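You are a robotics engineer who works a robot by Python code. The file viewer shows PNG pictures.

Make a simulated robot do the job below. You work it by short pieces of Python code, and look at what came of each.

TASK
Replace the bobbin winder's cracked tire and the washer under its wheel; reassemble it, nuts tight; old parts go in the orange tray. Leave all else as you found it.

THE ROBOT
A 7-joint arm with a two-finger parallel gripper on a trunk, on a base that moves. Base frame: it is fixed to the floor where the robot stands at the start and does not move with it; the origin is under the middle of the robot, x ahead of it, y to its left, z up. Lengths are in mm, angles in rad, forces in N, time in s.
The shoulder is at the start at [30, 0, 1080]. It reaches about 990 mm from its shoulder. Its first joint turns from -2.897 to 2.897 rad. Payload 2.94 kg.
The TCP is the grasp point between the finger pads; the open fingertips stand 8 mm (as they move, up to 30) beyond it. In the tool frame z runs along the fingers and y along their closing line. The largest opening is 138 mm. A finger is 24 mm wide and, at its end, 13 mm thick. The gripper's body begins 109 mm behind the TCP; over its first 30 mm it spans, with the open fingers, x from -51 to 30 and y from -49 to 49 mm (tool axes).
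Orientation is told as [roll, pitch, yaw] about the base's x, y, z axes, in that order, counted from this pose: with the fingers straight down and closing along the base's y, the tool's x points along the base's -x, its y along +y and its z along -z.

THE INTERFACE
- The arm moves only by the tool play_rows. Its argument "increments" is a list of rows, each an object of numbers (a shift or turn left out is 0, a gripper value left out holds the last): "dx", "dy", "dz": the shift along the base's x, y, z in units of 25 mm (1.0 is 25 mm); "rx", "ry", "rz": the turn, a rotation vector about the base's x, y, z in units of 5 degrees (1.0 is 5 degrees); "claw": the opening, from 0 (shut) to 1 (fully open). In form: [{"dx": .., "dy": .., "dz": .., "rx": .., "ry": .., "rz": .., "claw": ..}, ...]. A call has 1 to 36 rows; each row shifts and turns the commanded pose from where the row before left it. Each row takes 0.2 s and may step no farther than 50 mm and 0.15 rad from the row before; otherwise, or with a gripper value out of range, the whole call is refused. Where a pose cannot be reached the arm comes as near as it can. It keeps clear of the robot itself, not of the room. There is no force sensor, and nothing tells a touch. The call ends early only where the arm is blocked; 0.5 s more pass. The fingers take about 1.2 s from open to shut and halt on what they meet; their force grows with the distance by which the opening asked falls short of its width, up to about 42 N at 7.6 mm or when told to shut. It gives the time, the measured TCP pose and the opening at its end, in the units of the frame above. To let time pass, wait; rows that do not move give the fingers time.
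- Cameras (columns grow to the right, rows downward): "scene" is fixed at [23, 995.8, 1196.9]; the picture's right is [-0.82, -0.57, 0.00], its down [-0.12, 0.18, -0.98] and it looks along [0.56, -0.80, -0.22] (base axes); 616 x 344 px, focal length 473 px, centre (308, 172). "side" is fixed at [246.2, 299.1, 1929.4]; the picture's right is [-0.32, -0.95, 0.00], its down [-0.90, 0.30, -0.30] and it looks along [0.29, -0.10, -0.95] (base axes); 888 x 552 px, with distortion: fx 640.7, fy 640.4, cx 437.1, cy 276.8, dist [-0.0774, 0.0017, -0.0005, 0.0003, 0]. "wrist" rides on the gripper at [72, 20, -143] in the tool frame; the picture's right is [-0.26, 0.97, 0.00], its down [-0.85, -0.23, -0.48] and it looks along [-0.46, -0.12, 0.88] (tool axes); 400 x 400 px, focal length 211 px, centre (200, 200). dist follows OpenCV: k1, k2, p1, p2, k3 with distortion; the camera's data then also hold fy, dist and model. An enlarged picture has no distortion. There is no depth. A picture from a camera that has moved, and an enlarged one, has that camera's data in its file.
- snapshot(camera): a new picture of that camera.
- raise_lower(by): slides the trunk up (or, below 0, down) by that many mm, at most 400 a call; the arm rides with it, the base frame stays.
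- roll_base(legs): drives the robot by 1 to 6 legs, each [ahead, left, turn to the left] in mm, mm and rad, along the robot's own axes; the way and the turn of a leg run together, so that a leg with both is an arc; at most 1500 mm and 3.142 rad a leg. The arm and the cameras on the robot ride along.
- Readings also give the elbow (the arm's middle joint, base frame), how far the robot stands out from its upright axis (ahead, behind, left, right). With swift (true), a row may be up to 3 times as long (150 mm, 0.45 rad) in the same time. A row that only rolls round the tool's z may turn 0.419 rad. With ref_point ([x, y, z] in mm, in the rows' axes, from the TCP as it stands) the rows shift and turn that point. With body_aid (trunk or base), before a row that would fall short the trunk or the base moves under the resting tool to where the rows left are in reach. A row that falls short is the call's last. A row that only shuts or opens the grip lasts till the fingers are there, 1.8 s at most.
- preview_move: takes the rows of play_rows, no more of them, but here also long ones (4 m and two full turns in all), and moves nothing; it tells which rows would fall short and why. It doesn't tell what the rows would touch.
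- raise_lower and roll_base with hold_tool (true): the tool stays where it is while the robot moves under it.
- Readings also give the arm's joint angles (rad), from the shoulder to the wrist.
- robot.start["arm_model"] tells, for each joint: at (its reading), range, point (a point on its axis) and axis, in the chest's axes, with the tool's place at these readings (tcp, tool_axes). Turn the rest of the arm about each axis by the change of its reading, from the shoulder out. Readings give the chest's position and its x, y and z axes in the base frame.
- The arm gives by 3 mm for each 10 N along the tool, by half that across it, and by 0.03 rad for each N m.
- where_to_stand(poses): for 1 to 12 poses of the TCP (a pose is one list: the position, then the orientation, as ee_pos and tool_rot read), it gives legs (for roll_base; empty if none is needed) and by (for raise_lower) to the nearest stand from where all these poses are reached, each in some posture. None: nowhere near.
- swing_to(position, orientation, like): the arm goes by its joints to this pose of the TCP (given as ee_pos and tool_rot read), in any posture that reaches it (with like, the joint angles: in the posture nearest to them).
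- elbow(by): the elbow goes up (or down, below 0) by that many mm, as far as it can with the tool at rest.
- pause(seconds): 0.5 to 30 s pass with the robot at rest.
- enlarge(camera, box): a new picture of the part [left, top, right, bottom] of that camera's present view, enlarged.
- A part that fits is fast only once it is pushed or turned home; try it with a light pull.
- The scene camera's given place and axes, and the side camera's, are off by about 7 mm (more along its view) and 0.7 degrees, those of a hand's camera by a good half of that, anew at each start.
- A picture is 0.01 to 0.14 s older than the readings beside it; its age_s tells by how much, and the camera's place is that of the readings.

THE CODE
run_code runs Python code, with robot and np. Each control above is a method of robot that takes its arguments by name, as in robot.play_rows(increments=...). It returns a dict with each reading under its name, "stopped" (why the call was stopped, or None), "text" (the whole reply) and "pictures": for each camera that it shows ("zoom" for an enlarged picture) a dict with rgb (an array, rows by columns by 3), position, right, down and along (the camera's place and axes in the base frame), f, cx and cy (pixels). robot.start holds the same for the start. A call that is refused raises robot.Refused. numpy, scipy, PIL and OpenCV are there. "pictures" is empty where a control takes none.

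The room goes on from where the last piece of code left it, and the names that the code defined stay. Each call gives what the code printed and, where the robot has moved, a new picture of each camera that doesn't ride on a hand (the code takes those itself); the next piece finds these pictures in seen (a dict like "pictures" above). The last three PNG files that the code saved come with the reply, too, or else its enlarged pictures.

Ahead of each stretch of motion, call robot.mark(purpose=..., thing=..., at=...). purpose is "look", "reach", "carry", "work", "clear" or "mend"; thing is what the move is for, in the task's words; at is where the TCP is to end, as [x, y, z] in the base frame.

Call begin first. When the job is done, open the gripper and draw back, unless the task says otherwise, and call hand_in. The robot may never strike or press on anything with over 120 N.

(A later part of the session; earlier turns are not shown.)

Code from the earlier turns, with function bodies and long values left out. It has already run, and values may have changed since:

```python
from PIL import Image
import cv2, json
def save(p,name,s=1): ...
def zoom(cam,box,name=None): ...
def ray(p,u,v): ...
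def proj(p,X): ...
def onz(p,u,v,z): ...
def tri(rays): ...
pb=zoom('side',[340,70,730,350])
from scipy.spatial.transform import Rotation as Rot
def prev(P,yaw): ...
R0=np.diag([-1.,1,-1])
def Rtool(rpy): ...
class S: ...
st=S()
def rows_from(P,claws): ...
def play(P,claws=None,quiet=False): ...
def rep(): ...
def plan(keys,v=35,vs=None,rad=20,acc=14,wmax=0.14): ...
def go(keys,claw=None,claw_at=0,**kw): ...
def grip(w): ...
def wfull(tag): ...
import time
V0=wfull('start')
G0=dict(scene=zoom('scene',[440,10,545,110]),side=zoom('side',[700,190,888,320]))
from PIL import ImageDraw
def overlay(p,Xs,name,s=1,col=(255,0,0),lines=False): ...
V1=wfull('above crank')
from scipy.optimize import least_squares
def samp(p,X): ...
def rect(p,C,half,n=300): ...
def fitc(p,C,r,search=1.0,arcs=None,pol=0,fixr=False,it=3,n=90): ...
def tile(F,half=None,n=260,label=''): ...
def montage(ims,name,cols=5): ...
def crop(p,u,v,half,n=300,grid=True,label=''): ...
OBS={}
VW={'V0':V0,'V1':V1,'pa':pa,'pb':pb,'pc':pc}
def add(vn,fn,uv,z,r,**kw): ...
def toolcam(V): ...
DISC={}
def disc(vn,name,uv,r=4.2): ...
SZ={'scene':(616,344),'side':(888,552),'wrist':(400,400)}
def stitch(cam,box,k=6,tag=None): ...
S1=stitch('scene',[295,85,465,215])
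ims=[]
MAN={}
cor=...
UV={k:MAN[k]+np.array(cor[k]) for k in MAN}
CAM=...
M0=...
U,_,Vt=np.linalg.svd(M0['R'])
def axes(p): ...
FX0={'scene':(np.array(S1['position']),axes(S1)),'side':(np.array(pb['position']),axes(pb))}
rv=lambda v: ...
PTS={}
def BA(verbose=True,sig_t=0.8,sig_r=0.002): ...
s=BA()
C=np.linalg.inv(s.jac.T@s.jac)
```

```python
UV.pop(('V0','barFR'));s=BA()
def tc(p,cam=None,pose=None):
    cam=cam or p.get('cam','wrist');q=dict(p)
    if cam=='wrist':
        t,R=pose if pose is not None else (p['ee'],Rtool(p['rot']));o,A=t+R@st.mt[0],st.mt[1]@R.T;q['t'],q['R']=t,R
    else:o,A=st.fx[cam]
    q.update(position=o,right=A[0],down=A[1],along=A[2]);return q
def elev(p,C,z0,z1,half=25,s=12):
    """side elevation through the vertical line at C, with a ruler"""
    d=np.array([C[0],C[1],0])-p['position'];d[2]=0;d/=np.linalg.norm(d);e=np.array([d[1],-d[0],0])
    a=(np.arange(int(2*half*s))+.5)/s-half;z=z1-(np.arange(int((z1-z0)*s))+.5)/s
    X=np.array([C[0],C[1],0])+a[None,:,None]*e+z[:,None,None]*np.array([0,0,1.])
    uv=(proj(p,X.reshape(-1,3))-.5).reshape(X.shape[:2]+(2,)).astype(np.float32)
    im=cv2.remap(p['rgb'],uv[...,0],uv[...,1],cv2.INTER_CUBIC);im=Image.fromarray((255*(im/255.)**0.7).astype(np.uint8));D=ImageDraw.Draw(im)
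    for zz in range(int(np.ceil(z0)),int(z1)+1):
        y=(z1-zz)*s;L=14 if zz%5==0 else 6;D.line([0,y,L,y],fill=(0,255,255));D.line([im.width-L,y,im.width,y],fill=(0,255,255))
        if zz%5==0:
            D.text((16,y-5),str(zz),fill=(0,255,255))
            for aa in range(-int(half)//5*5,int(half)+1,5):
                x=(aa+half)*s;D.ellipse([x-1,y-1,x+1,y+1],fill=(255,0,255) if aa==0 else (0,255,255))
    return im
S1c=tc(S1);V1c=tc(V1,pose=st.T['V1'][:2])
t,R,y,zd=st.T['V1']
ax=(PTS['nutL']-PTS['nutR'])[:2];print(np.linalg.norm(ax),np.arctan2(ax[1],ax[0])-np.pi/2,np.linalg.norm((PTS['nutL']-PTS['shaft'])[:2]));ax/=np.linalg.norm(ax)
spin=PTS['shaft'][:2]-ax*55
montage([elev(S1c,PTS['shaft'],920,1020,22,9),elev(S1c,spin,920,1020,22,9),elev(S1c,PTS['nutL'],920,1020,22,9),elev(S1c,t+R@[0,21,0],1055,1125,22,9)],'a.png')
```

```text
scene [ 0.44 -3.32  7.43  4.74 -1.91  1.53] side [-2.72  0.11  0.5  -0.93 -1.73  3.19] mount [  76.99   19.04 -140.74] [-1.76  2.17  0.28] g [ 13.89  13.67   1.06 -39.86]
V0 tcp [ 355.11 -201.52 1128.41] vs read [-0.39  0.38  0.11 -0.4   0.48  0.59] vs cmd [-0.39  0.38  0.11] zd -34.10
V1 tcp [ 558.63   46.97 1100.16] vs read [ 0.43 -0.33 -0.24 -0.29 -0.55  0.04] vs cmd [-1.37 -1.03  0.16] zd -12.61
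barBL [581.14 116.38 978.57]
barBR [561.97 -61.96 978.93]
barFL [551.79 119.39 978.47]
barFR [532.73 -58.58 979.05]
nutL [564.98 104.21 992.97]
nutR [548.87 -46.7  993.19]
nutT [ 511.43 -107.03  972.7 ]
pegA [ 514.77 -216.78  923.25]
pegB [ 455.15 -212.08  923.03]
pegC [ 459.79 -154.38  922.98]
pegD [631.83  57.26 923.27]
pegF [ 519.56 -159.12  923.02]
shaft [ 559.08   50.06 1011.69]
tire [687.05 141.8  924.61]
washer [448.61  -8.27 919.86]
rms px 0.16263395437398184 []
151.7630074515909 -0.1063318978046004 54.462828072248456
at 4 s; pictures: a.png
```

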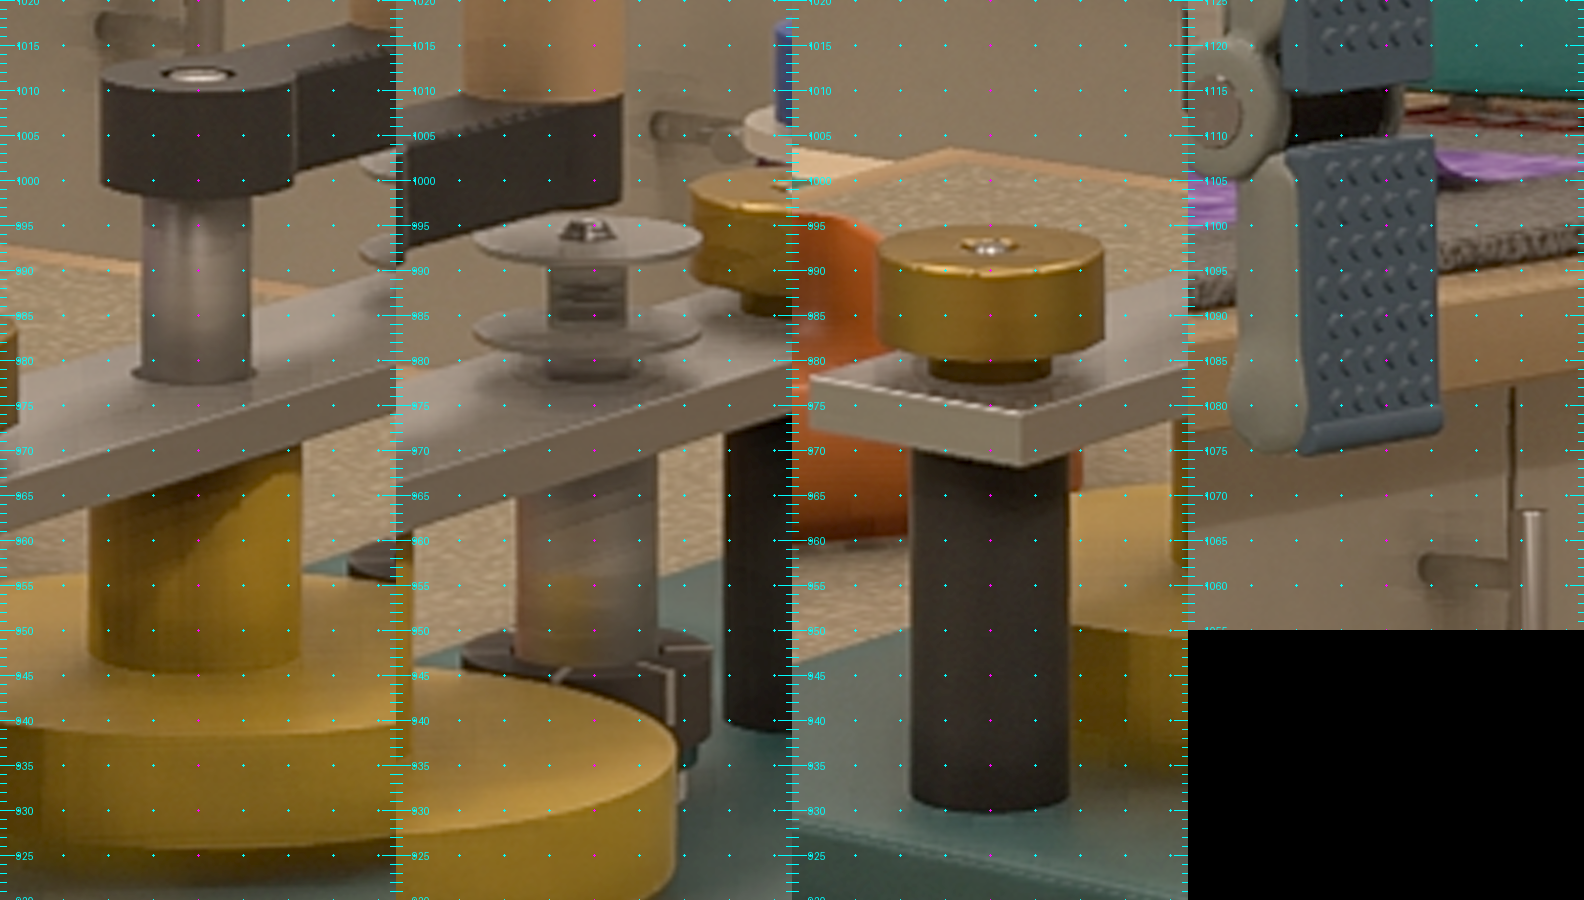

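```python
TIP=24.4
go([[560.4,51.1,1060,-1.677],[560.4,51.1,1025.6,-1.677]],vs=[25,14])
def wview(tag=None,box=(100,40,300,280)):
    p=stitch('wrist',box,k=4,tag=tag)
    if tag: VW[tag]=p
    return p
def camtcp(p):
    R=axes(p).T@M0['R'];return p['position']-R@M0['c'],R
def rpy(R): return Rot.from_matrix(R@R0).as_euler('xyz')
V2=wview('V2',(80,0,330,300));save(V2,'a.png')
for p in (V0,V1,V2):
    t,R=camtcp(p);print(t,(rpy(R)*1000).round(1),p['ee'],p['rot']*1000)
S2=stitch('scene',[318,110,420,200]);save(S2,'b.png',2);VW['S2']=S2
```

```text
t 5.1 cmd [ 560.4    51.1  1025.6    -1.68] ee [558.6, 51.2, 1025.8] err [-1.8  0.1  0.2] rot [0.002, -0.004, -1.676] w 41.9 j7 1.745
[ 355.66 -201.52 1128.3 ] [-2.4  0.6 -2.4] [ 355.5 -201.9 1128.3] [0. 0. 0.]
[ 557.46   47.65 1100.45] [    2.    -4. -1678.] [ 558.2   47.3 1100.4] [    2.    -4. -1678.]
[ 557.41   52.55 1026.09] [    2.8    -4.7 -1678.7] [ 558.6   51.2 1025.8] [    2.    -4. -1676.]
at 5 s; pictures: scene, side, a.png, b.png
```

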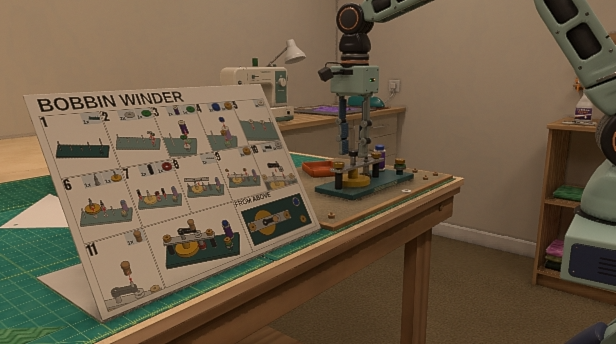

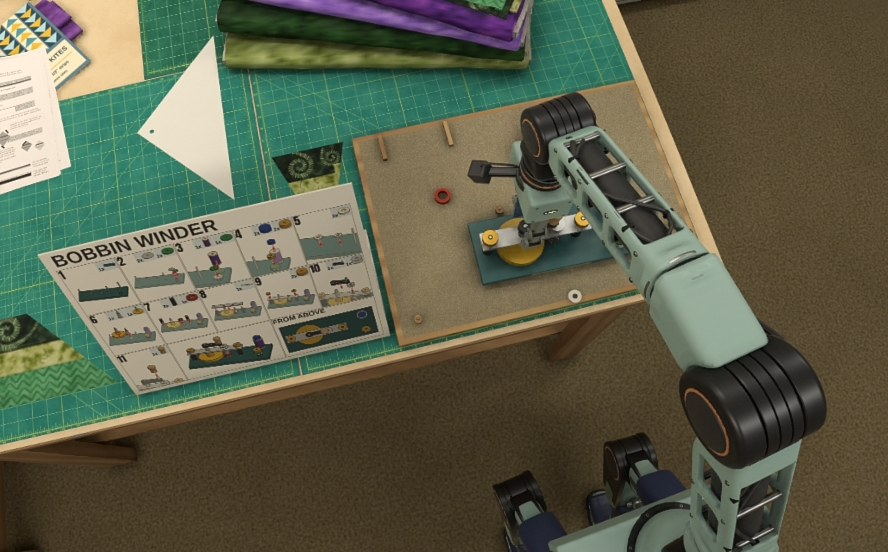

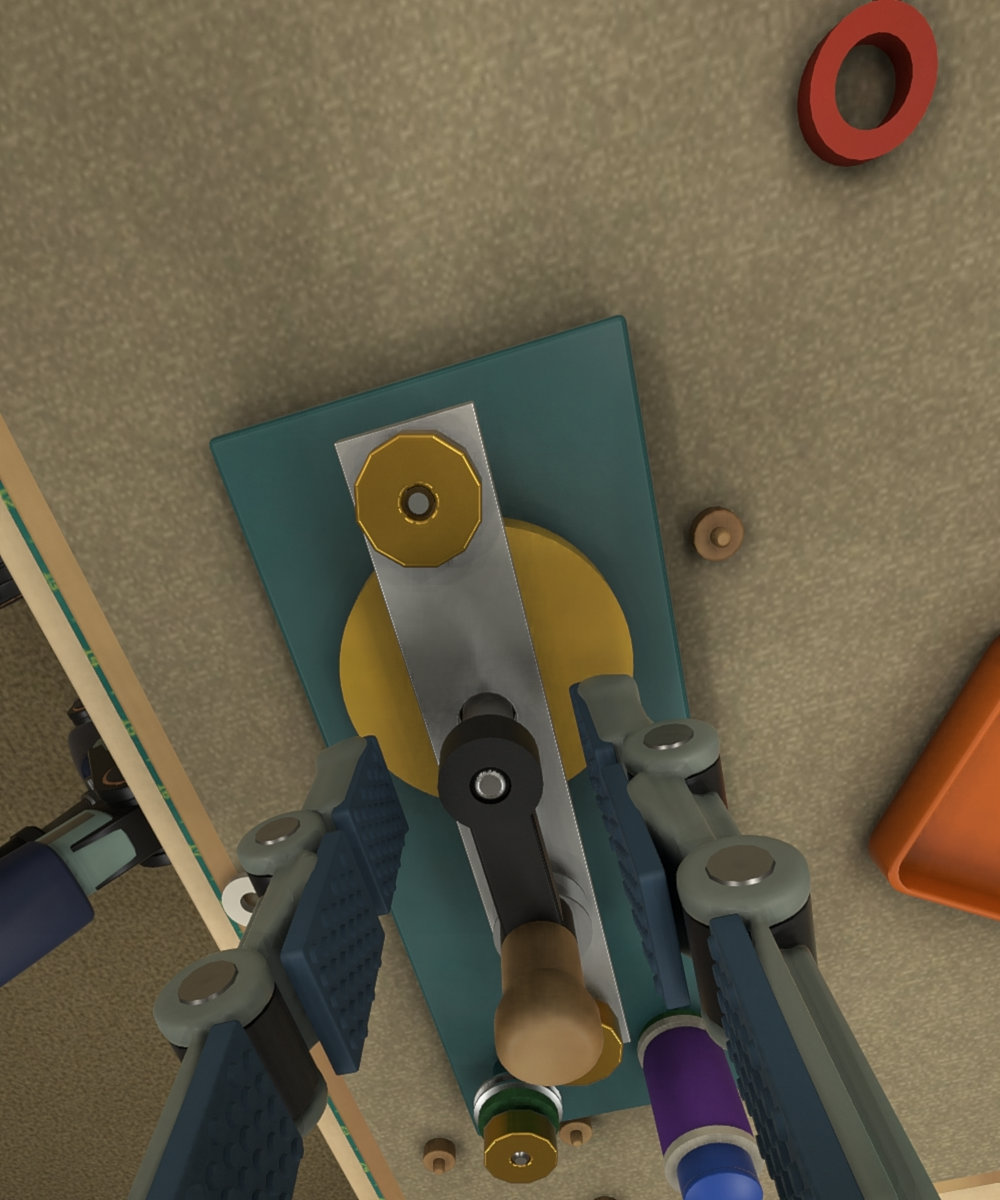

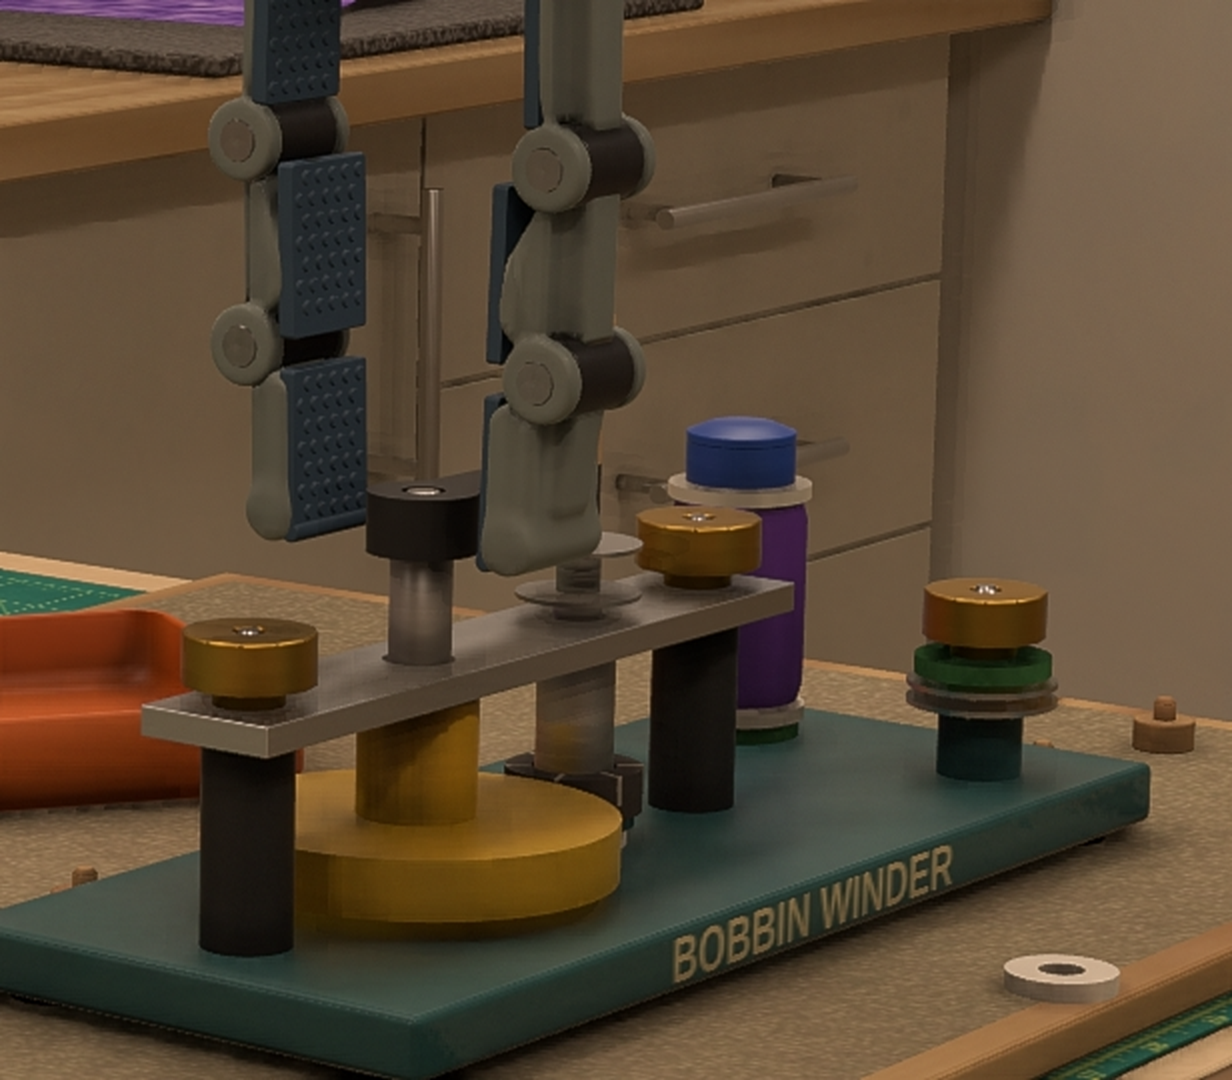

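```python
ZB=916.0;RES=0.25;X1,Y1=860.,300.;NX,NY=1800,2360
def ortho(p,z=None):
    z=ZB if z is None else z
    c=np.array([[0,0],[NY,0],[NY,NX],[0,NX]],float)*0.1+[1000,700]
    X=np.stack([X1-(c[:,1]+.5)*RES,Y1-(c[:,0]+.5)*RES,np.full(4,z)],-1)
    A=np.array([p['right'],p['down'],p['along']]);K=np.array([[p['f'],0,p['cx']-.5],[0,p['f'],p['cy']-.5],[0,0,1]])
    B=np.array([[0,-RES,X1-.5*RES-p['position'][0]],[-RES,0,Y1-.5*RES-p['position'][1]],[0,0,z-p['position'][2]]]);H=K@A@B
    im=cv2.warpPerspective(p['rgb'],H,(NY,NX),flags=cv2.INTER_LINEAR|cv2.WARP_INVERSE_MAP).astype(np.float32)
    gi,gj=np.mgrid[0:NX,0:NY];front=(H[2,0]*gj+H[2,1]*gi+H[2,2])>20
    b=cv2.GaussianBlur(im,(0,0),2);s=b.sum(2)+1e-3;r,g=b[...,0]/s,b[...,1]/s
    m=(r>0.365)&(r<0.425)&(g>0.335)&(g<0.372)&(b[...,0]/s-b[...,2]/s>0.085)&(b[...,2]/s>0.225)&(s>170)&front
    x=X1-gi*RES;y=Y1-gj*RES;u=(x-440)*0.9964-(y-22)*0.0845;v=(x-440)*0.0845+(y-22)*0.9964
    m&=(u>14)&(u<372)&(np.abs(v)<255)
    m=cv2.erode(cv2.morphologyEx(m.astype(np.uint8),cv2.MORPH_CLOSE,np.ones((3,3))),np.ones((11,11)))>0
    L=np.log(im.sum(2)+10);hp=cv2.GaussianBlur(L,(0,0),1.6)-cv2.GaussianBlur(L,(0,0),6)
    return hp,m,im
def match(A,mA,B,mB,step=64,h=30,sr=14,thr=0.62):
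    out=[];both=cv2.erode((mA&mB).astype(np.uint8),np.ones((2*h+1,2*h+1)))
    for i in range(h+sr,NX-h-sr-step,step):
        for j in range(h+sr,NY-h-sr-step,step):
            w=np.argwhere(both[i:i+step//2,j:j+step//2])
            if not len(w):continue
            a,b=i+w[0][0],j+w[0][1]
            c=cv2.matchTemplate(B[a-h-sr:a+h+sr+1,b-h-sr:b+h+sr+1],A[a-h:a+h+1,b-h:b+h+1],cv2.TM_CCOEFF_NORMED);_,mx,_,(v,u)=cv2.minMaxLoc(c)
            if mx<thr or min(u,v)==0 or max(u,v)==2*sr:continue
            du=0.5*(c[u-1,v]-c[u+1,v])/(c[u-1,v]-2*mx+c[u+1,v]);dv=0.5*(c[u,v-1]-c[u,v+1])/(c[u,v-1]-2*mx+c[u,v+1])
            out.append([X1-(a+.5)*RES,Y1-(b+.5)*RES,-(u+du-sr)*RES,-(v+dv-sr)*RES,mx])
    return np.array(out).reshape(-1,5)
V0c=tc(V0,pose=st.T['V0'][:2]);V2c=tc(V2)
O1=ortho(V1c);O0=ortho(V0c);O2=ortho(V2c)
for O in (O0,O2):
    m=match(O1[0],O1[1],O[0],O[1]);print(len(m),np.median(m,0),m.std(0))
montage([Image.fromarray((O[2]*(0.5+0.5*O[1][...,None])).astype(np.uint8)).resize((NY//3,NX//3)) for O in (O0,O1,O2)],'a.png',2)
```

```text
144 [ 688.88 -159.12    0.59    1.03    0.96] [107.73 108.36   0.14   0.37   0.04]
123 [624.88  80.88   0.04   0.38   0.98] [ 76.51 122.94   0.11   0.26   0.07]
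at 5 s; pictures: a.png
```

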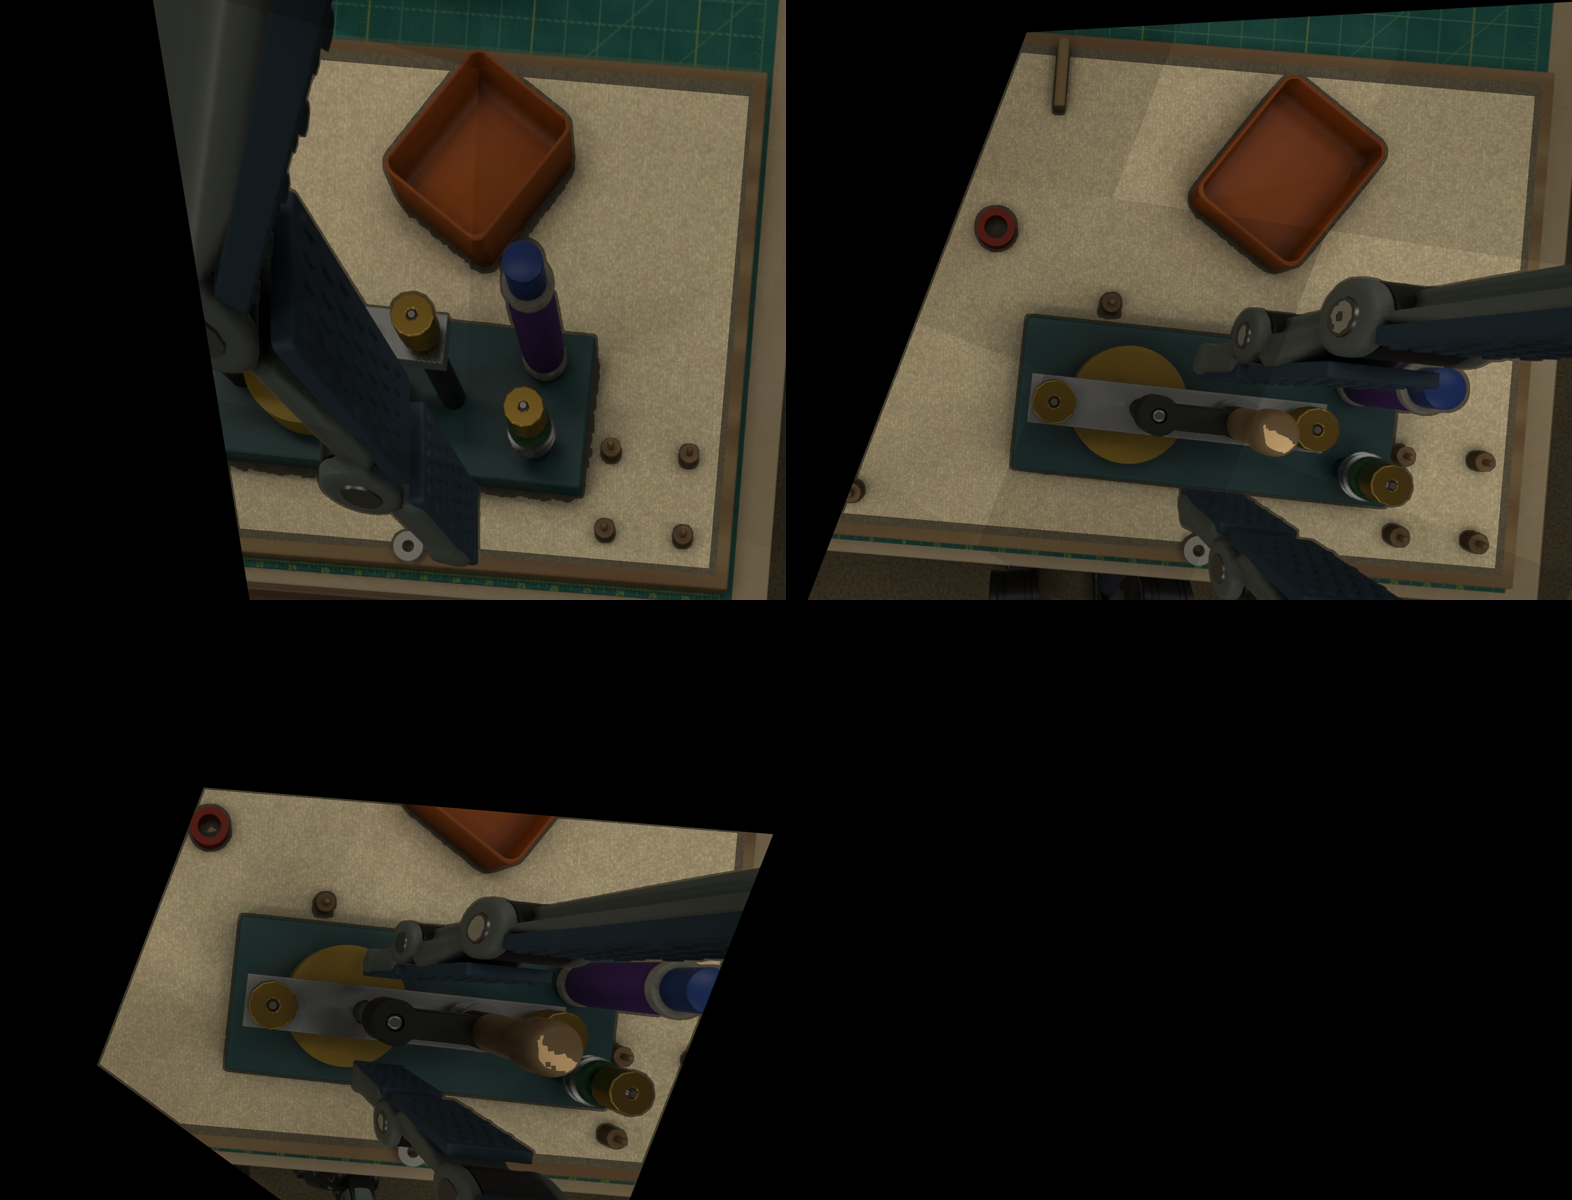

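```python
D2=stitch('side',[345,75,730,350],k=4);VW['D2']=D2;CAM['D2']=('side',None);CAM['V2']=('wrist','V2');CAM['S2']=('scene','V2')
TEX={}
def cview(vn):
    c,pn=CAM[vn];return tc(VW[vn],c,st.T[pn][:2] if (c=='wrist' and pn in st.T) else None)
def addtex(a,b,nmax=70):
    A,B=cview(a),cview(b);Oa,Ob=ortho(A),ortho(B);m=match(Oa[0],Oa[1],Ob[0],Ob[1],thr=0.8)
    if len(m)>nmax:m=m[np.linspace(0,len(m)-1,nmax).astype(int)]
    Xa=np.c_[m[:,:2],np.full(len(m),ZB)];Xb=Xa+np.c_[m[:,2:4],np.zeros(len(m))];TEX[(a,b)]=(proj(A,Xa),proj(B,Xb));return len(m)
print([addtex(*k) for k in [('V1','V0'),('V1','V2'),('V0','V2'),('V1','D2'),('V0','D2'),('V2','D2')]])
def adddiscs(vn):
    p=VW[vn];Pm=np.array([[0,1,0],[0,0,1],[1,0,0.]]);q=dict(p);q['position']=Pm@st.mt[0]
    for k,a in zip(('right','down','along'),st.mt[1]):q[k]=Pm@a
    g=st.g;yd=p['w']/2+g[1];zd=-12.6-(70.6-np.sqrt(70.6**2-(yd+g[2]-33)**2));out={}
    for n,(y,z) in {'d+':(yd,zd),'d-':(-yd,zd),'m+':(yd+g[2],zd+g[3]),'m-':(-yd-g[2],zd+g[3])}.items():
        u,v=proj(q,[y,z,g[0]])
        if 30<u<p['rgb'].shape[1]-30 and 30<v<p['rgb'].shape[0]-30:
            F=fitc(q,[y,z,g[0]],4.3,search=1.2);UV[(vn,n)]=F['uv'];out[n]=F
    return out
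adddiscs('V2')
c=tc(V2);ims=[]
for n,r,pol in [('nutL',2.08,-1),('nutT',2.08,-1),('pegD',6.8,0)]:
    F=fitc(c,PTS[n],r,search=0.8,pol=pol);UV[('V2',n)]=F['uv'];ims.append(tile(F,label=n))
for vn in ('V1','V2','pc'):
    c=cview(vn);F=fitc(c,PTS['shaft']+[0,0,.3],4.25,search=0.6,pol=1);UV[(vn,'hub')]=F['uv'];ims.append(tile(F,label=vn))
for k in [k for k in UV if k[1]=='tire']:UV.pop(k)
def BA(verbose=True,sig_t=0.45,sig_r=0.0015):
    global ZB
    poses=sorted({c[1] for c in CAM.values() if c[1]})
    names=sorted({k[1] for k in UV if k[1] not in('d+','d-','m+','m-')})
    names=[n for n in names if sum(1 for k in UV if k[1]==n)>=2]
    for n in names:
        if n not in PTS: PTS[n]=tri([ray(cview(k[0]),*UV[k]) for k in UV if k[1]==n])[0]
    old=getattr(st,'x0',{})
    x=np.concatenate([old.get('glob',np.r_[np.zeros(18),14,13.6,1,-40,916])]+[old.get(p,np.array([0,0,0,0,0,0,0,-13.])) for p in poses]+[PTS[n] for n in names]).astype(float)
    def unpack(x):
        fx={c:(FX0[c][0]+x[6*i:6*i+3],FX0[c][1]@rv(x[6*i+3:6*i+6]/1000).T) for i,c in enumerate(('scene','side'))}
        mt=(M0['c']+x[12:15],M0['R']@rv(x[15:18]/1000).T);g=x[18:23];T={}
        for i,p in enumerate(poses):
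            q=x[23+8*i:31+8*i];T[p]=(VW[p]['ee']+q[:3],rv(q[3:6]/1000)@RT[p],VW[p]['w']/2+g[1]+q[6],q[7])
        o=23+8*len(poses);return fx,mt,g,T,{n:x[o+3*i:o+3*i+3] for i,n in enumerate(names)}
    RT={p:Rtool(VW[p]['rot']) for p in poses}
    keys=[k for k in UV if k[1] in names or k[1] in('d+','d-','m+','m-')]
    def res(x,det=False):
        fx,mt,g,T,P=unpack(x);r=[];cams={}
        for vn,(c,pn) in CAM.items():
            if c=='wrist': t,R=T[pn][:2];cams[vn]=(t+R@mt[0],mt[1]@R.T)
            else:cams[vn]=fx[c]
        for k in keys:
            o,A=cams[k[0]];p=VW[k[0]]
            if k[1] in P:X=P[k[1]]
            else:
                t,R,y,z=T[CAM[k[0]][1]];m=k[1][0]=='m';s=1 if k[1][1]=='+' else -1
                X=t+R@np.array([g[0],s*(y+m*g[2]),z+m*g[3]])
            d=A@(X-o);r.append((np.array([p['cx'],p['cy']])+p['f']*d[:2]/d[2]-UV[k])/0.3)
        def pl(vn,uv):
            o,A=cams[vn];p=VW[vn];d=np.c_[(uv[:,0]-p['cx'])/p['f'],(uv[:,1]-p['cy'])/p['f'],np.ones(len(uv))]@A;return o[:2]+d[:,:2]*((g[4]-o[2])/d[:,2])[:,None]
        tx=[((pl(a,u)-pl(b,v))/0.1).ravel() for (a,b),(u,v) in TEX.items()]
        if det:return r,tx
        pr=[x[0:3]/6,x[3:6]/9,x[6:9]/6,x[9:12]/9,x[12:15]/4,x[15:18]/5,[(g[0]-14)/2]]
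        for i,p in enumerate(poses):
            q=x[23+8*i:31+8*i];pr+=[q[:3]/sig_t,q[3:6]/1000/sig_r,[q[6]/0.12,(q[7]+20)/30]]
        return np.concatenate(r+tx+pr)
    s=least_squares(res,x,loss='soft_l1',f_scale=2.5,x_scale='jac',max_nfev=25);fx,mt,g,T,P=unpack(s.x);PTS.update(P)
    st.fx,st.mt,st.g,st.T=fx,mt,g,T;ZB=float(g[4]);st.x0={'glob':s.x[:23],**{p:s.x[23+8*i:31+8*i] for i,p in enumerate(poses)}}
    if verbose:
        print('scene',s.x[:6],'side',s.x[6:12],'mount',mt[0],s.x[15:18],'g',g)
        for i,p in enumerate(poses):print(p,'tcp',T[p][0],'rpy',rpy(T[p][1])*1000,'vs read',s.x[23+8*i:29+8*i],'vs cmd',T[p][0]-VW[p]['cmd'][:3],'zd %.2f'%T[p][3])
        print('; '.join(n+str(P[n]) for n in names))
        rr,tx=res(s.x,True);print('rms px',np.sqrt(np.mean(np.square(rr)))*0.3,[(k,(r*0.3).round(1).tolist()) for k,r in zip(keys,rr) if np.abs(r).max()>2.5],'tex mm',[round(float(np.sqrt(np.mean(t**2))*0.1),3) for t in tx])
        C=np.linalg.inv(s.jac.T@s.jac);print('sd mount',np.sqrt(np.diag(C))[12:23])
    return s
s=BA();montage(ims,'a.png',6)
t,R=st.T['V2'][:2];print('hub in tool',R.T@(PTS['hub']-t))
```

```text
[70, 70, 51, 70, 70, 70]
scene [ 0.73 -1.73  1.7   0.24 -4.51  0.1 ] side [-0.35 -0.11  1.19 -0.49  0.07  0.45] mount [  75.87   19.63 -142.97] [0.32 1.94 2.07] g [ 12.35  14.06   1.05 -40.09 916.61]
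V0 tcp [ 353.27 -201.79 1126.78] rpy [ 2.28  2.8  -0.91] vs read [-2.23  0.11 -1.52  2.28  2.8  -0.91] vs cmd [-2.23  0.11 -1.52] zd -35.74
V1 tcp [ 558.8    47.32 1098.27] rpy [    1.89    -2.41 -1678.9 ] vs read [ 0.6   0.02 -2.13  1.6  -0.06 -0.9 ] vs cmd [-1.2  -0.68 -1.73] zd -14.02
V2 tcp [ 558.4    51.16 1023.68] rpy [    2.64    -1.08 -1676.89] vs read [-0.2  -0.04 -2.12  2.83 -0.95 -0.89] vs cmd [-2.    0.06 -1.92] zd -14.01
barBL[581.29 115.65 978.19]; barBR[561.57 -62.58 979.04]; barFL[551.82 118.78 978.02]; barFR[532.33 -59.09 979.29]; hub[ 559.1    49.36 1012.26]; nutL[564.96 103.52 992.65]; nutR[548.53 -47.29 993.38]; nutT[ 510.78 -107.52  973.11]; pegA[ 513.82 -217.09  923.71]; pegB[ 454.21 -212.24  923.57]; pegC[ 459.01 -154.61  923.39]; pegD[631.64  56.6  923.4 ]; pegF[ 518.77 -159.61  923.01]; shaft[ 559.07   49.3  1011.51]; washer[448.16  -8.44 919.98]
rms px 0.453731628170436 [(('S1', 'pegA'), [0.3, 1.3]), (('S1', 'd+'), [-0.1, 1.0]), (('pc', 'barFL'), [0.2, 1.4]), (('G0', 'd+'), [-1.5, -0.7]), (('G0', 'm+'), [-1.4, -0.3]), (('G0d', 'd+'), [-1.8, 0.6]), (('pc', 'nutL'), [0.1, 1.2]), (('V1', 'pegA'), [-0.0, 0.8]), (('V1', 'd+'), [-0.9, -0.0]), (('V1', 'm+'), [-1.3, 0.0]), (('V2', 'd-'), [-0.8, 0.3]), (('V2', 'm-'), [-1.1, -0.0])] tex mm [0.058, 0.015, 0.046, 0.046, 0.044, 0.033]
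sd mount [0.93 0.11 2.96 0.49 0.77 0.41 0.79 0.16 0.04 0.12 3.19]
hub in tool [-1.7   0.86 11.42]
at 5 s; pictures: a.png
```

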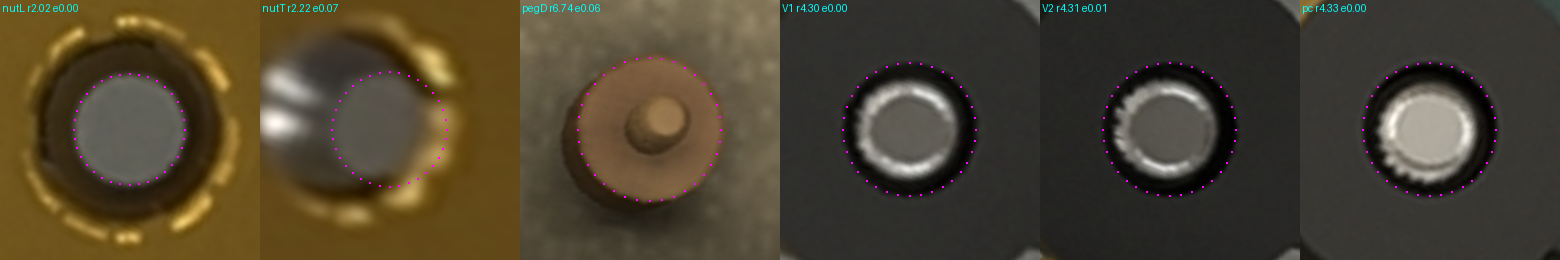

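```python
UV.pop(('V2','nutT'));UV.pop(('V1','nutT'))
_ls=least_squares
class _R: pass
def GN(f,x,iters=12,fs=2.5):
    x=np.array(x,float)
    for it in range(iters):
        r=f(x);J=np.stack([(f(x+1e-3*e)-r)/1e-3 for e in np.eye(len(x))],1)
        dx=np.zeros(len(x))
        for k in range(8):
            w=1/np.sqrt(1+((r+J@dx)/fs)**2);H=J.T@(J*w[:,None]);dx=-np.linalg.solve(H+1e-9*np.eye(len(x)),J.T@(w*r))
        x+=dx
        if np.abs(dx).max()<3e-3:break
    o=_R();o.x=x;o.jac=J*np.sqrt(w)[:,None];o.it=it;o.fun=f(x);return o
def least_squares(f,x,**kw):
    if kw.get('x_scale')=='jac': return GN(f,x)
    return _ls(f,x,**kw)
t0=time.time();s=BA();print(s.it,time.time()-t0)
t,R=st.T['V2'][:2];print('hub in tool',R.T@(PTS['hub']-t))
```

```text
scene [-1.11 -3.88  9.94  6.81 -0.15  3.16] side [-2.5   0.08 -0.35 -1.06 -1.39  3.93] mount [  76.62   19.07 -140.4 ] [-1.62  3.42  0.4 ] g [ 13.61  13.72   1.02 -39.94 915.77]
V0 tcp [ 354.98 -201.3  1128.61] rpy [-0.4   0.65  0.12] vs read [-0.52  0.6   0.31 -0.4   0.65  0.12] vs cmd [-0.52  0.6   0.31] zd -33.60
V1 tcp [ 558.83   47.06 1100.23] rpy [    0.95    -3.45 -1676.97] vs read [ 0.63 -0.24 -0.17  0.66  0.99  1.03] vs cmd [-1.17 -0.94  0.23] zd -12.09
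V2 tcp [ 558.54   50.92 1025.63] rpy [    1.35    -2.21 -1675.01] vs read [-0.06 -0.28 -0.17  1.85  0.46  0.98] vs cmd [-1.86 -0.18  0.03] zd -12.10
barBL[581.04 116.55 978.1 ]; barBR[562.05 -61.83 978.26]; barFL[551.67 119.54 978.05]; barFR[532.82 -58.44 978.36]; hub[ 559.16   50.05 1011.39]; nutL[564.89 104.33 992.51]; nutR[548.95 -46.56 992.54]; nutT[ 511.64 -106.87  971.88]; pegA[ 514.96 -216.72  922.22]; pegB[ 455.27 -212.    922.13]; pegC[ 459.85 -154.25  922.21]; pegD[631.79  57.55 922.6 ]; pegF[ 519.65 -159.    922.15]; shaft[ 559.08   50.18 1011.16]; washer[448.49  -8.13 919.41]
rms px 0.17214545804938577 [] tex mm [0.025, 0.015, 0.015, 0.025, 0.023, 0.022]
sd mount [0.71 0.08 3.01 0.39 0.64 0.34 0.6  0.13 0.03 0.1  3.17]
2 0.35869479179382324
hub in tool [-0.77  0.69 14.24]
at 5 s; pictures: none, as the robot has not moved
```

```python
def buildmap(vns):
    global MAP,MAPM
    MAP=np.zeros((NX,NY),np.float32);MAPM=np.zeros((NX,NY),bool)
    for vn in vns:
        hp,m,_=ortho(cview(vn));new=m&~MAPM;MAP[new]=hp[new]/hp[m].std();MAPM|=m
buildmap(['V1','D2','V0','V2'])
def loc(p,show=True):
    t,R=p['ee'].copy(),Rtool(p['rot']);c=tc(p,'wrist',(t,R));hp,m,_=ortho(c)
    M=match(MAP,MAPM,hp,m,step=48,h=26,sr=16,thr=0.75)
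    if len(M)<8: print('few matches',len(M)); return c
    X=np.c_[M[:,:2],np.full(len(M),ZB)];uv=proj(c,X+np.c_[M[:,2:4],np.zeros(len(M))])
    def f(x):
        q=tc(p,'wrist',(t+x[:3],rv(x[3:]/1000)@R));o=q['position'];d=np.c_[(uv[:,0]-q['cx'])/q['f'],(uv[:,1]-q['cy'])/q['f'],np.ones(len(uv))]@np.array([q['right'],q['down'],q['along']])
        return np.r_[((o[:2]+d[:,:2]*((ZB-o[2])/d[:,2])[:,None]-X[:,:2])/0.05).ravel(),x[:3]/0.6,x[3:]/2]
    s=GN(f,np.zeros(6),fs=1.0);x=s.x;c=tc(p,'wrist',(t+x[:3],rv(x[3:]/1000)@R));c['n']=len(M)
    if show:print('tcp',c['t'],'vs cmd',c['t']-p['cmd'][:3],'rpy',(rpy(c['R'])*1000).round(1),'vs read',x[:3],'n',len(M),'res %.3f'%(np.median(np.abs(s.fun))*0.05),'sd',np.sqrt(np.diag(np.linalg.inv(s.jac.T@s.jac)))[:3])
    st.loc=c;st.locs.append((p['cmd'].copy(),c['t'].copy(),rpy(c['R']),p['ee'].copy(),p['rot'].copy()));return c
st.locs=[]
def look(tag=None,box=(0,0,400,300)):
    return loc(wview(tag,box))
def intool(c,X): return c['R'].T@(np.array(X)-c['t'])
loc(V2)
play([st.cmd+[0.7,-0.8,0,0]])
c=look('V3');print(intool(c,PTS['hub']))
```

```text
tcp [ 558.53   50.92 1025.62] vs cmd [-1.87 -0.18  0.02] rpy [    1.4    -2.2 -1675. ] vs read [-0.07 -0.28 -0.18] n 234 res 0.008 sd [0.01 0.01 0.01]
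t 5.6 cmd [ 561.1    50.3  1025.6    -1.68] ee [560.2, 50.0, 1025.8] err [-0.9 -0.3  0.2] rot [0.002, -0.004, -1.676] w 41.9 j7 1.744
tcp [ 559.11   49.95 1025.76] vs cmd [-1.99 -0.35  0.16] rpy [    1.9    -2.1 -1675.1] vs read [-1.09 -0.05 -0.04] n 386 res 0.008 sd [0.01 0.01 0.01]
[ 0.13  0.01 14.37]
at 6 s; pictures: scene, side, 128_zoom.png, 129_zoom.png, 130_zoom.png
```

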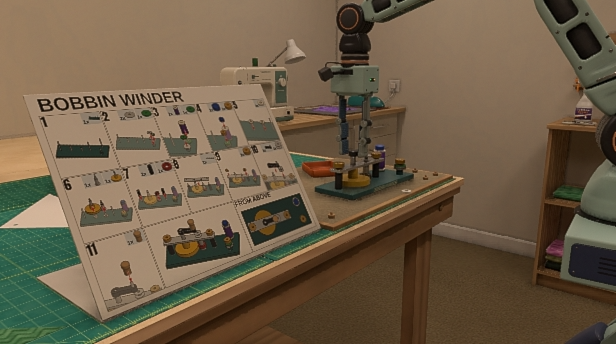

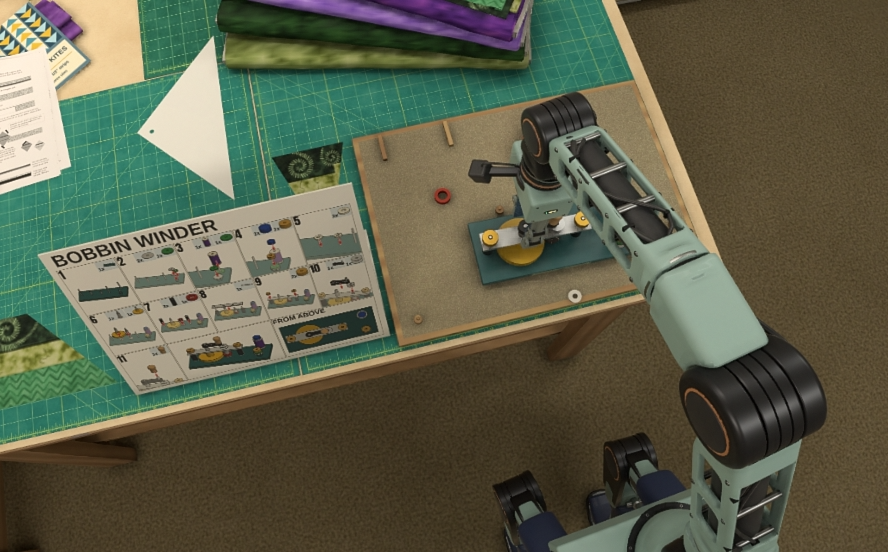

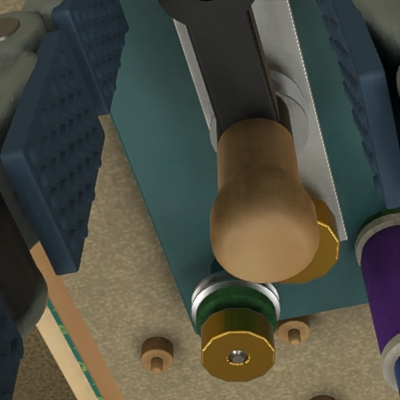

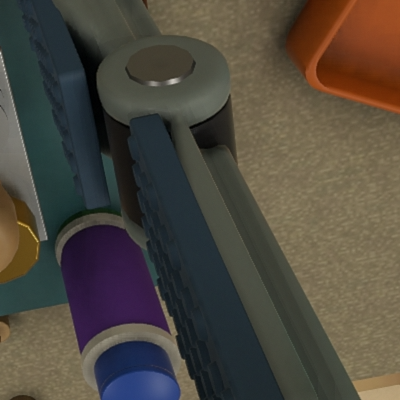

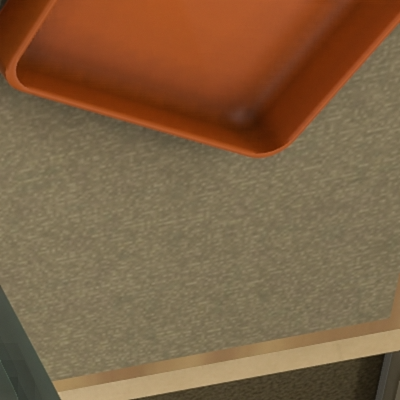

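```python
grip(0)
c=look('V4');crank_grip=c
robot.mark(purpose='carry',thing='crank',at=[610,190,941])
go([st.cmd+[0,0,8,0]],v=2.5)
c=look('V5')
def sview(tag=None,box=(318,110,420,200)):
    p=stitch('scene',box);
    if tag:VW[tag]=p
    return tc(p)
def both(c,sc,name='a.png',wbox=(560,520,1060,1020)):
    a=Image.fromarray(c['rgb']).crop(wbox).resize((640,640),Image.LANCZOS);b=Image.fromarray((255*(sc['rgb']/255.)**0.8).astype(np.uint8));b=b.resize((int(b.width*640/b.height),640),Image.LANCZOS)
    M=Image.new('RGB',(640+b.width,640));M.paste(a,(0,0));M.paste(b,(640,0));M.save(name)
both(c,sview())
```

```text
t 6.6 cmd [ 561.1    50.3  1025.6    -1.68] ee [560.3, 49.9, 1025.7] err [-0.8 -0.4  0.1] rot [0.002, -0.002, -1.676] w 22.2 j7 1.744
tcp [ 559.15   49.84 1025.7 ] vs cmd [-1.95 -0.46  0.1 ] rpy [    1.9    -2.  -1675.3] vs read [-1.15 -0.06 -0.  ] n 404 res 0.007 sd [0.01 0.01 0.01]
t 7.8 cmd [ 561.1    50.3  1033.6    -1.68] ee [558.9, 50.1, 1034.6] err [-2.2 -0.2  1. ] rot [0.004, -0.002, -1.676] w 22.2 j7 1.744
tcp [ 558.78   50.16 1033.87] vs cmd [-2.32 -0.14  0.27] rpy [    2.5    -1.7 -1675.4] vs read [-0.12  0.06 -0.73] n 434 res 0.008 sd [0.01 0.01 0.01]
at 8 s; pictures: scene, side, a.png
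```

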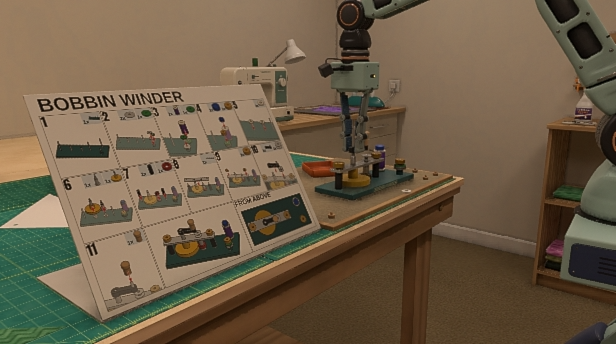

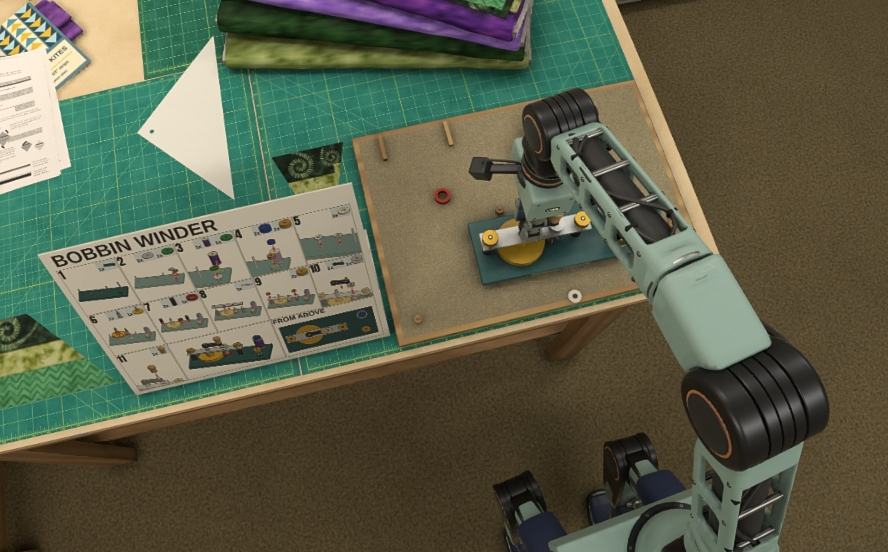

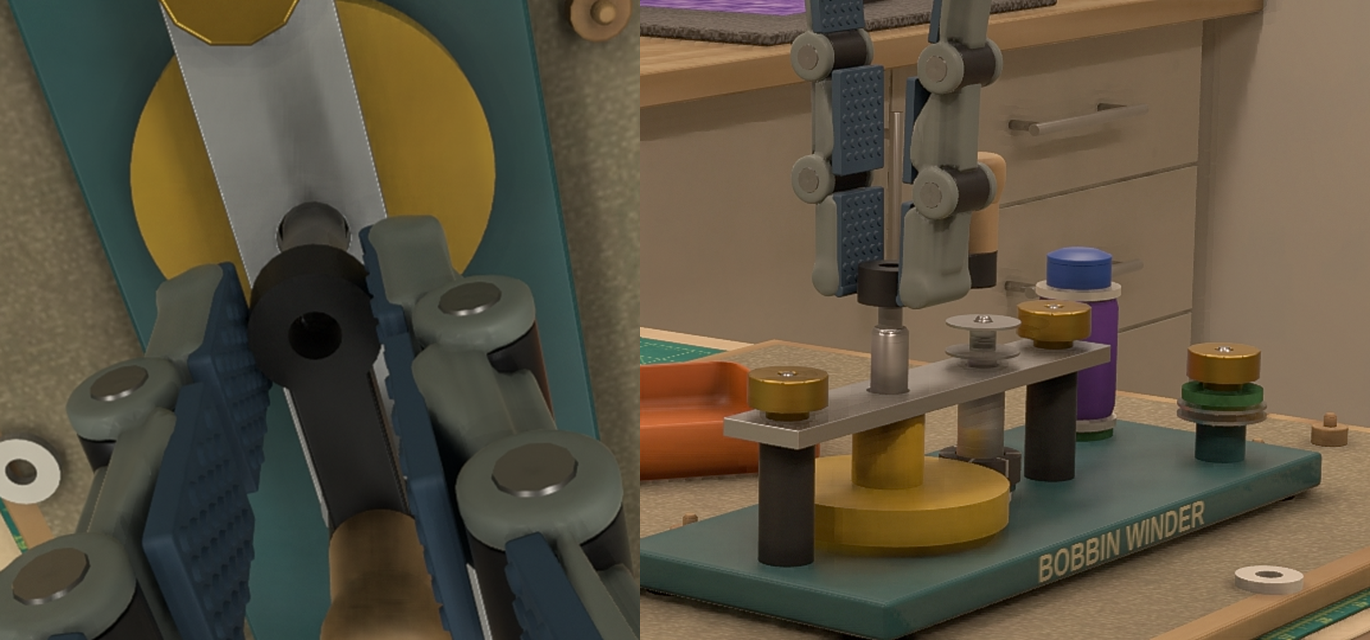

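```python
robot.mark(purpose='carry',thing='crank',at=[668,80,942])
x,y,z,a=st.cmd
go([[x,y,1052,a],[670,80,1040,a],[670,80,955,a],[670,80,942.0,a]],vs=[12,35,30,6],rad=[10,35,0,0])
c=look('V6');both(c,sview(box=(295,120,397,205)))
def inhand(c,r,z_tool,xy=(0,0),**kw):
    """fit a circle that rides in the hand; returns the fit and its centre in the tool frame"""
    X=c['t']+c['R']@np.array([xy[0],xy[1],z_tool]);F=fitc(c,X,r,**kw);return F,intool(c,F['C'])
for cc in (crank_grip,c):
    F,h=inhand(cc,4.3,14.3,pol=1);print(h,F['r'])
```

```text
t 10.3 cmd [670.    80.   942.    -1.68] ee [667.7, 79.7, 942.1] err [-2.3 -0.3  0.1] rot [0.002, -0.004, -1.676] w 22.2 j7 1.77
tcp [667.7   80.3  942.17] vs cmd [-2.3   0.3   0.17] rpy [    1.1    -2.7 -1675.3] vs read [-0.    0.6   0.07] n 223 res 0.009 sd [0.01 0.01 0.01]
[ 0.19  0.05 14.3 ] 4.313117050855919
[ 0.18  0.05 14.3 ] 4.318371537340524
at 10 s; pictures: scene, side, a.png
```

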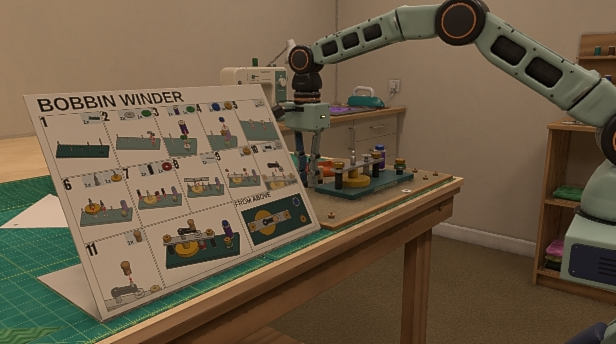

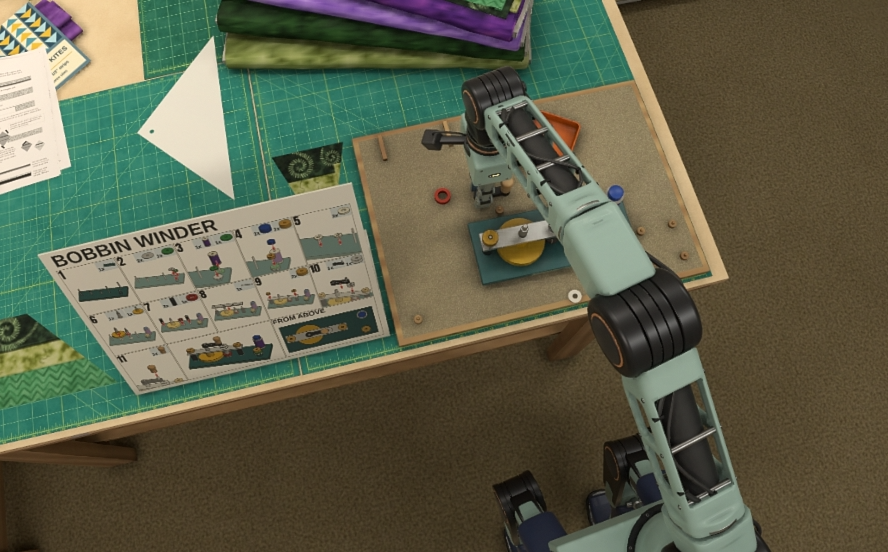

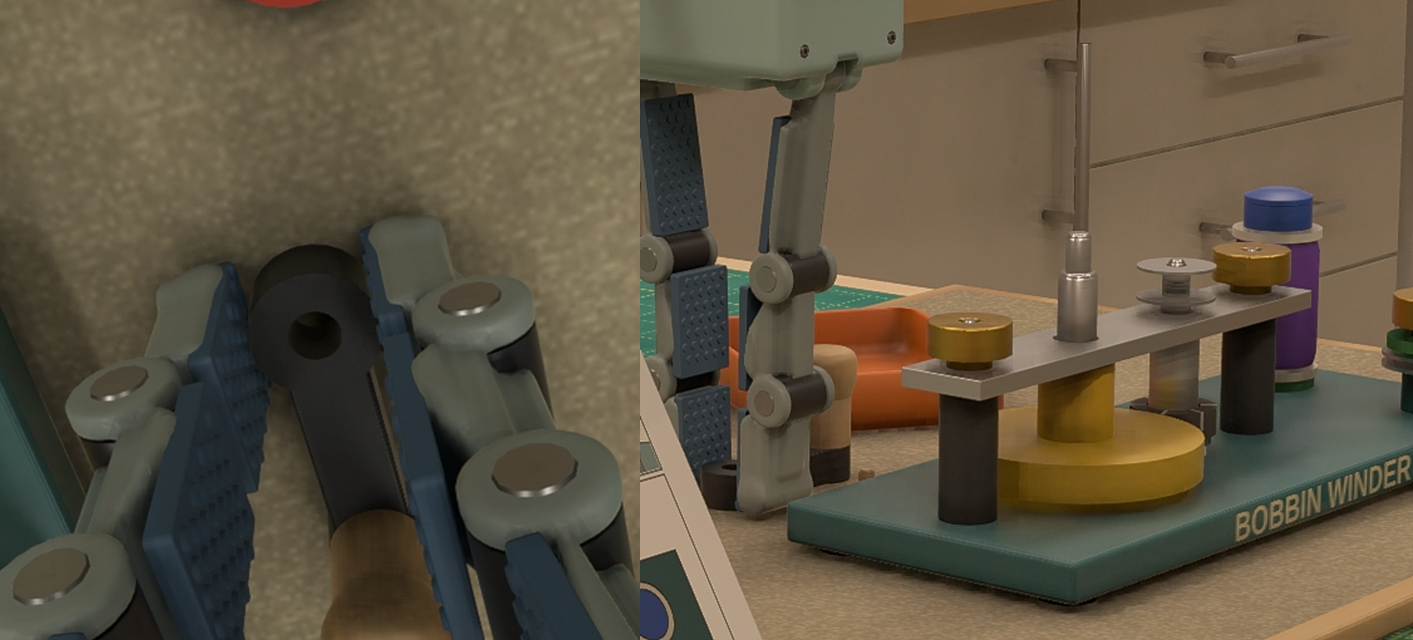

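```python
park={'crank':dict(cmd=st.cmd.copy(),t=c['t'].copy())}
def dview(box=(470,195,618,287),tag=None):
    p=stitch('side',box)
    if tag:VW[tag]=p
    return tc(p)
d=dview();sc=sview()
spin=PTS['shaft'][:2]-ax*55
F=fitc(d,[*spin,993.5],12.7,search=1.5,arcs=[(0,360)]);print(F['C'],F['r'])
montage([tile(F,n=500),elev(sc,F['C'],970,1005,18,14),elev(sc,PTS['shaft'],975,1015,18,12.5)],'a.png')
```

```text
[553.89  -4.43 993.5 ] 12.92571089484496
at 10 s; pictures: a.png
```

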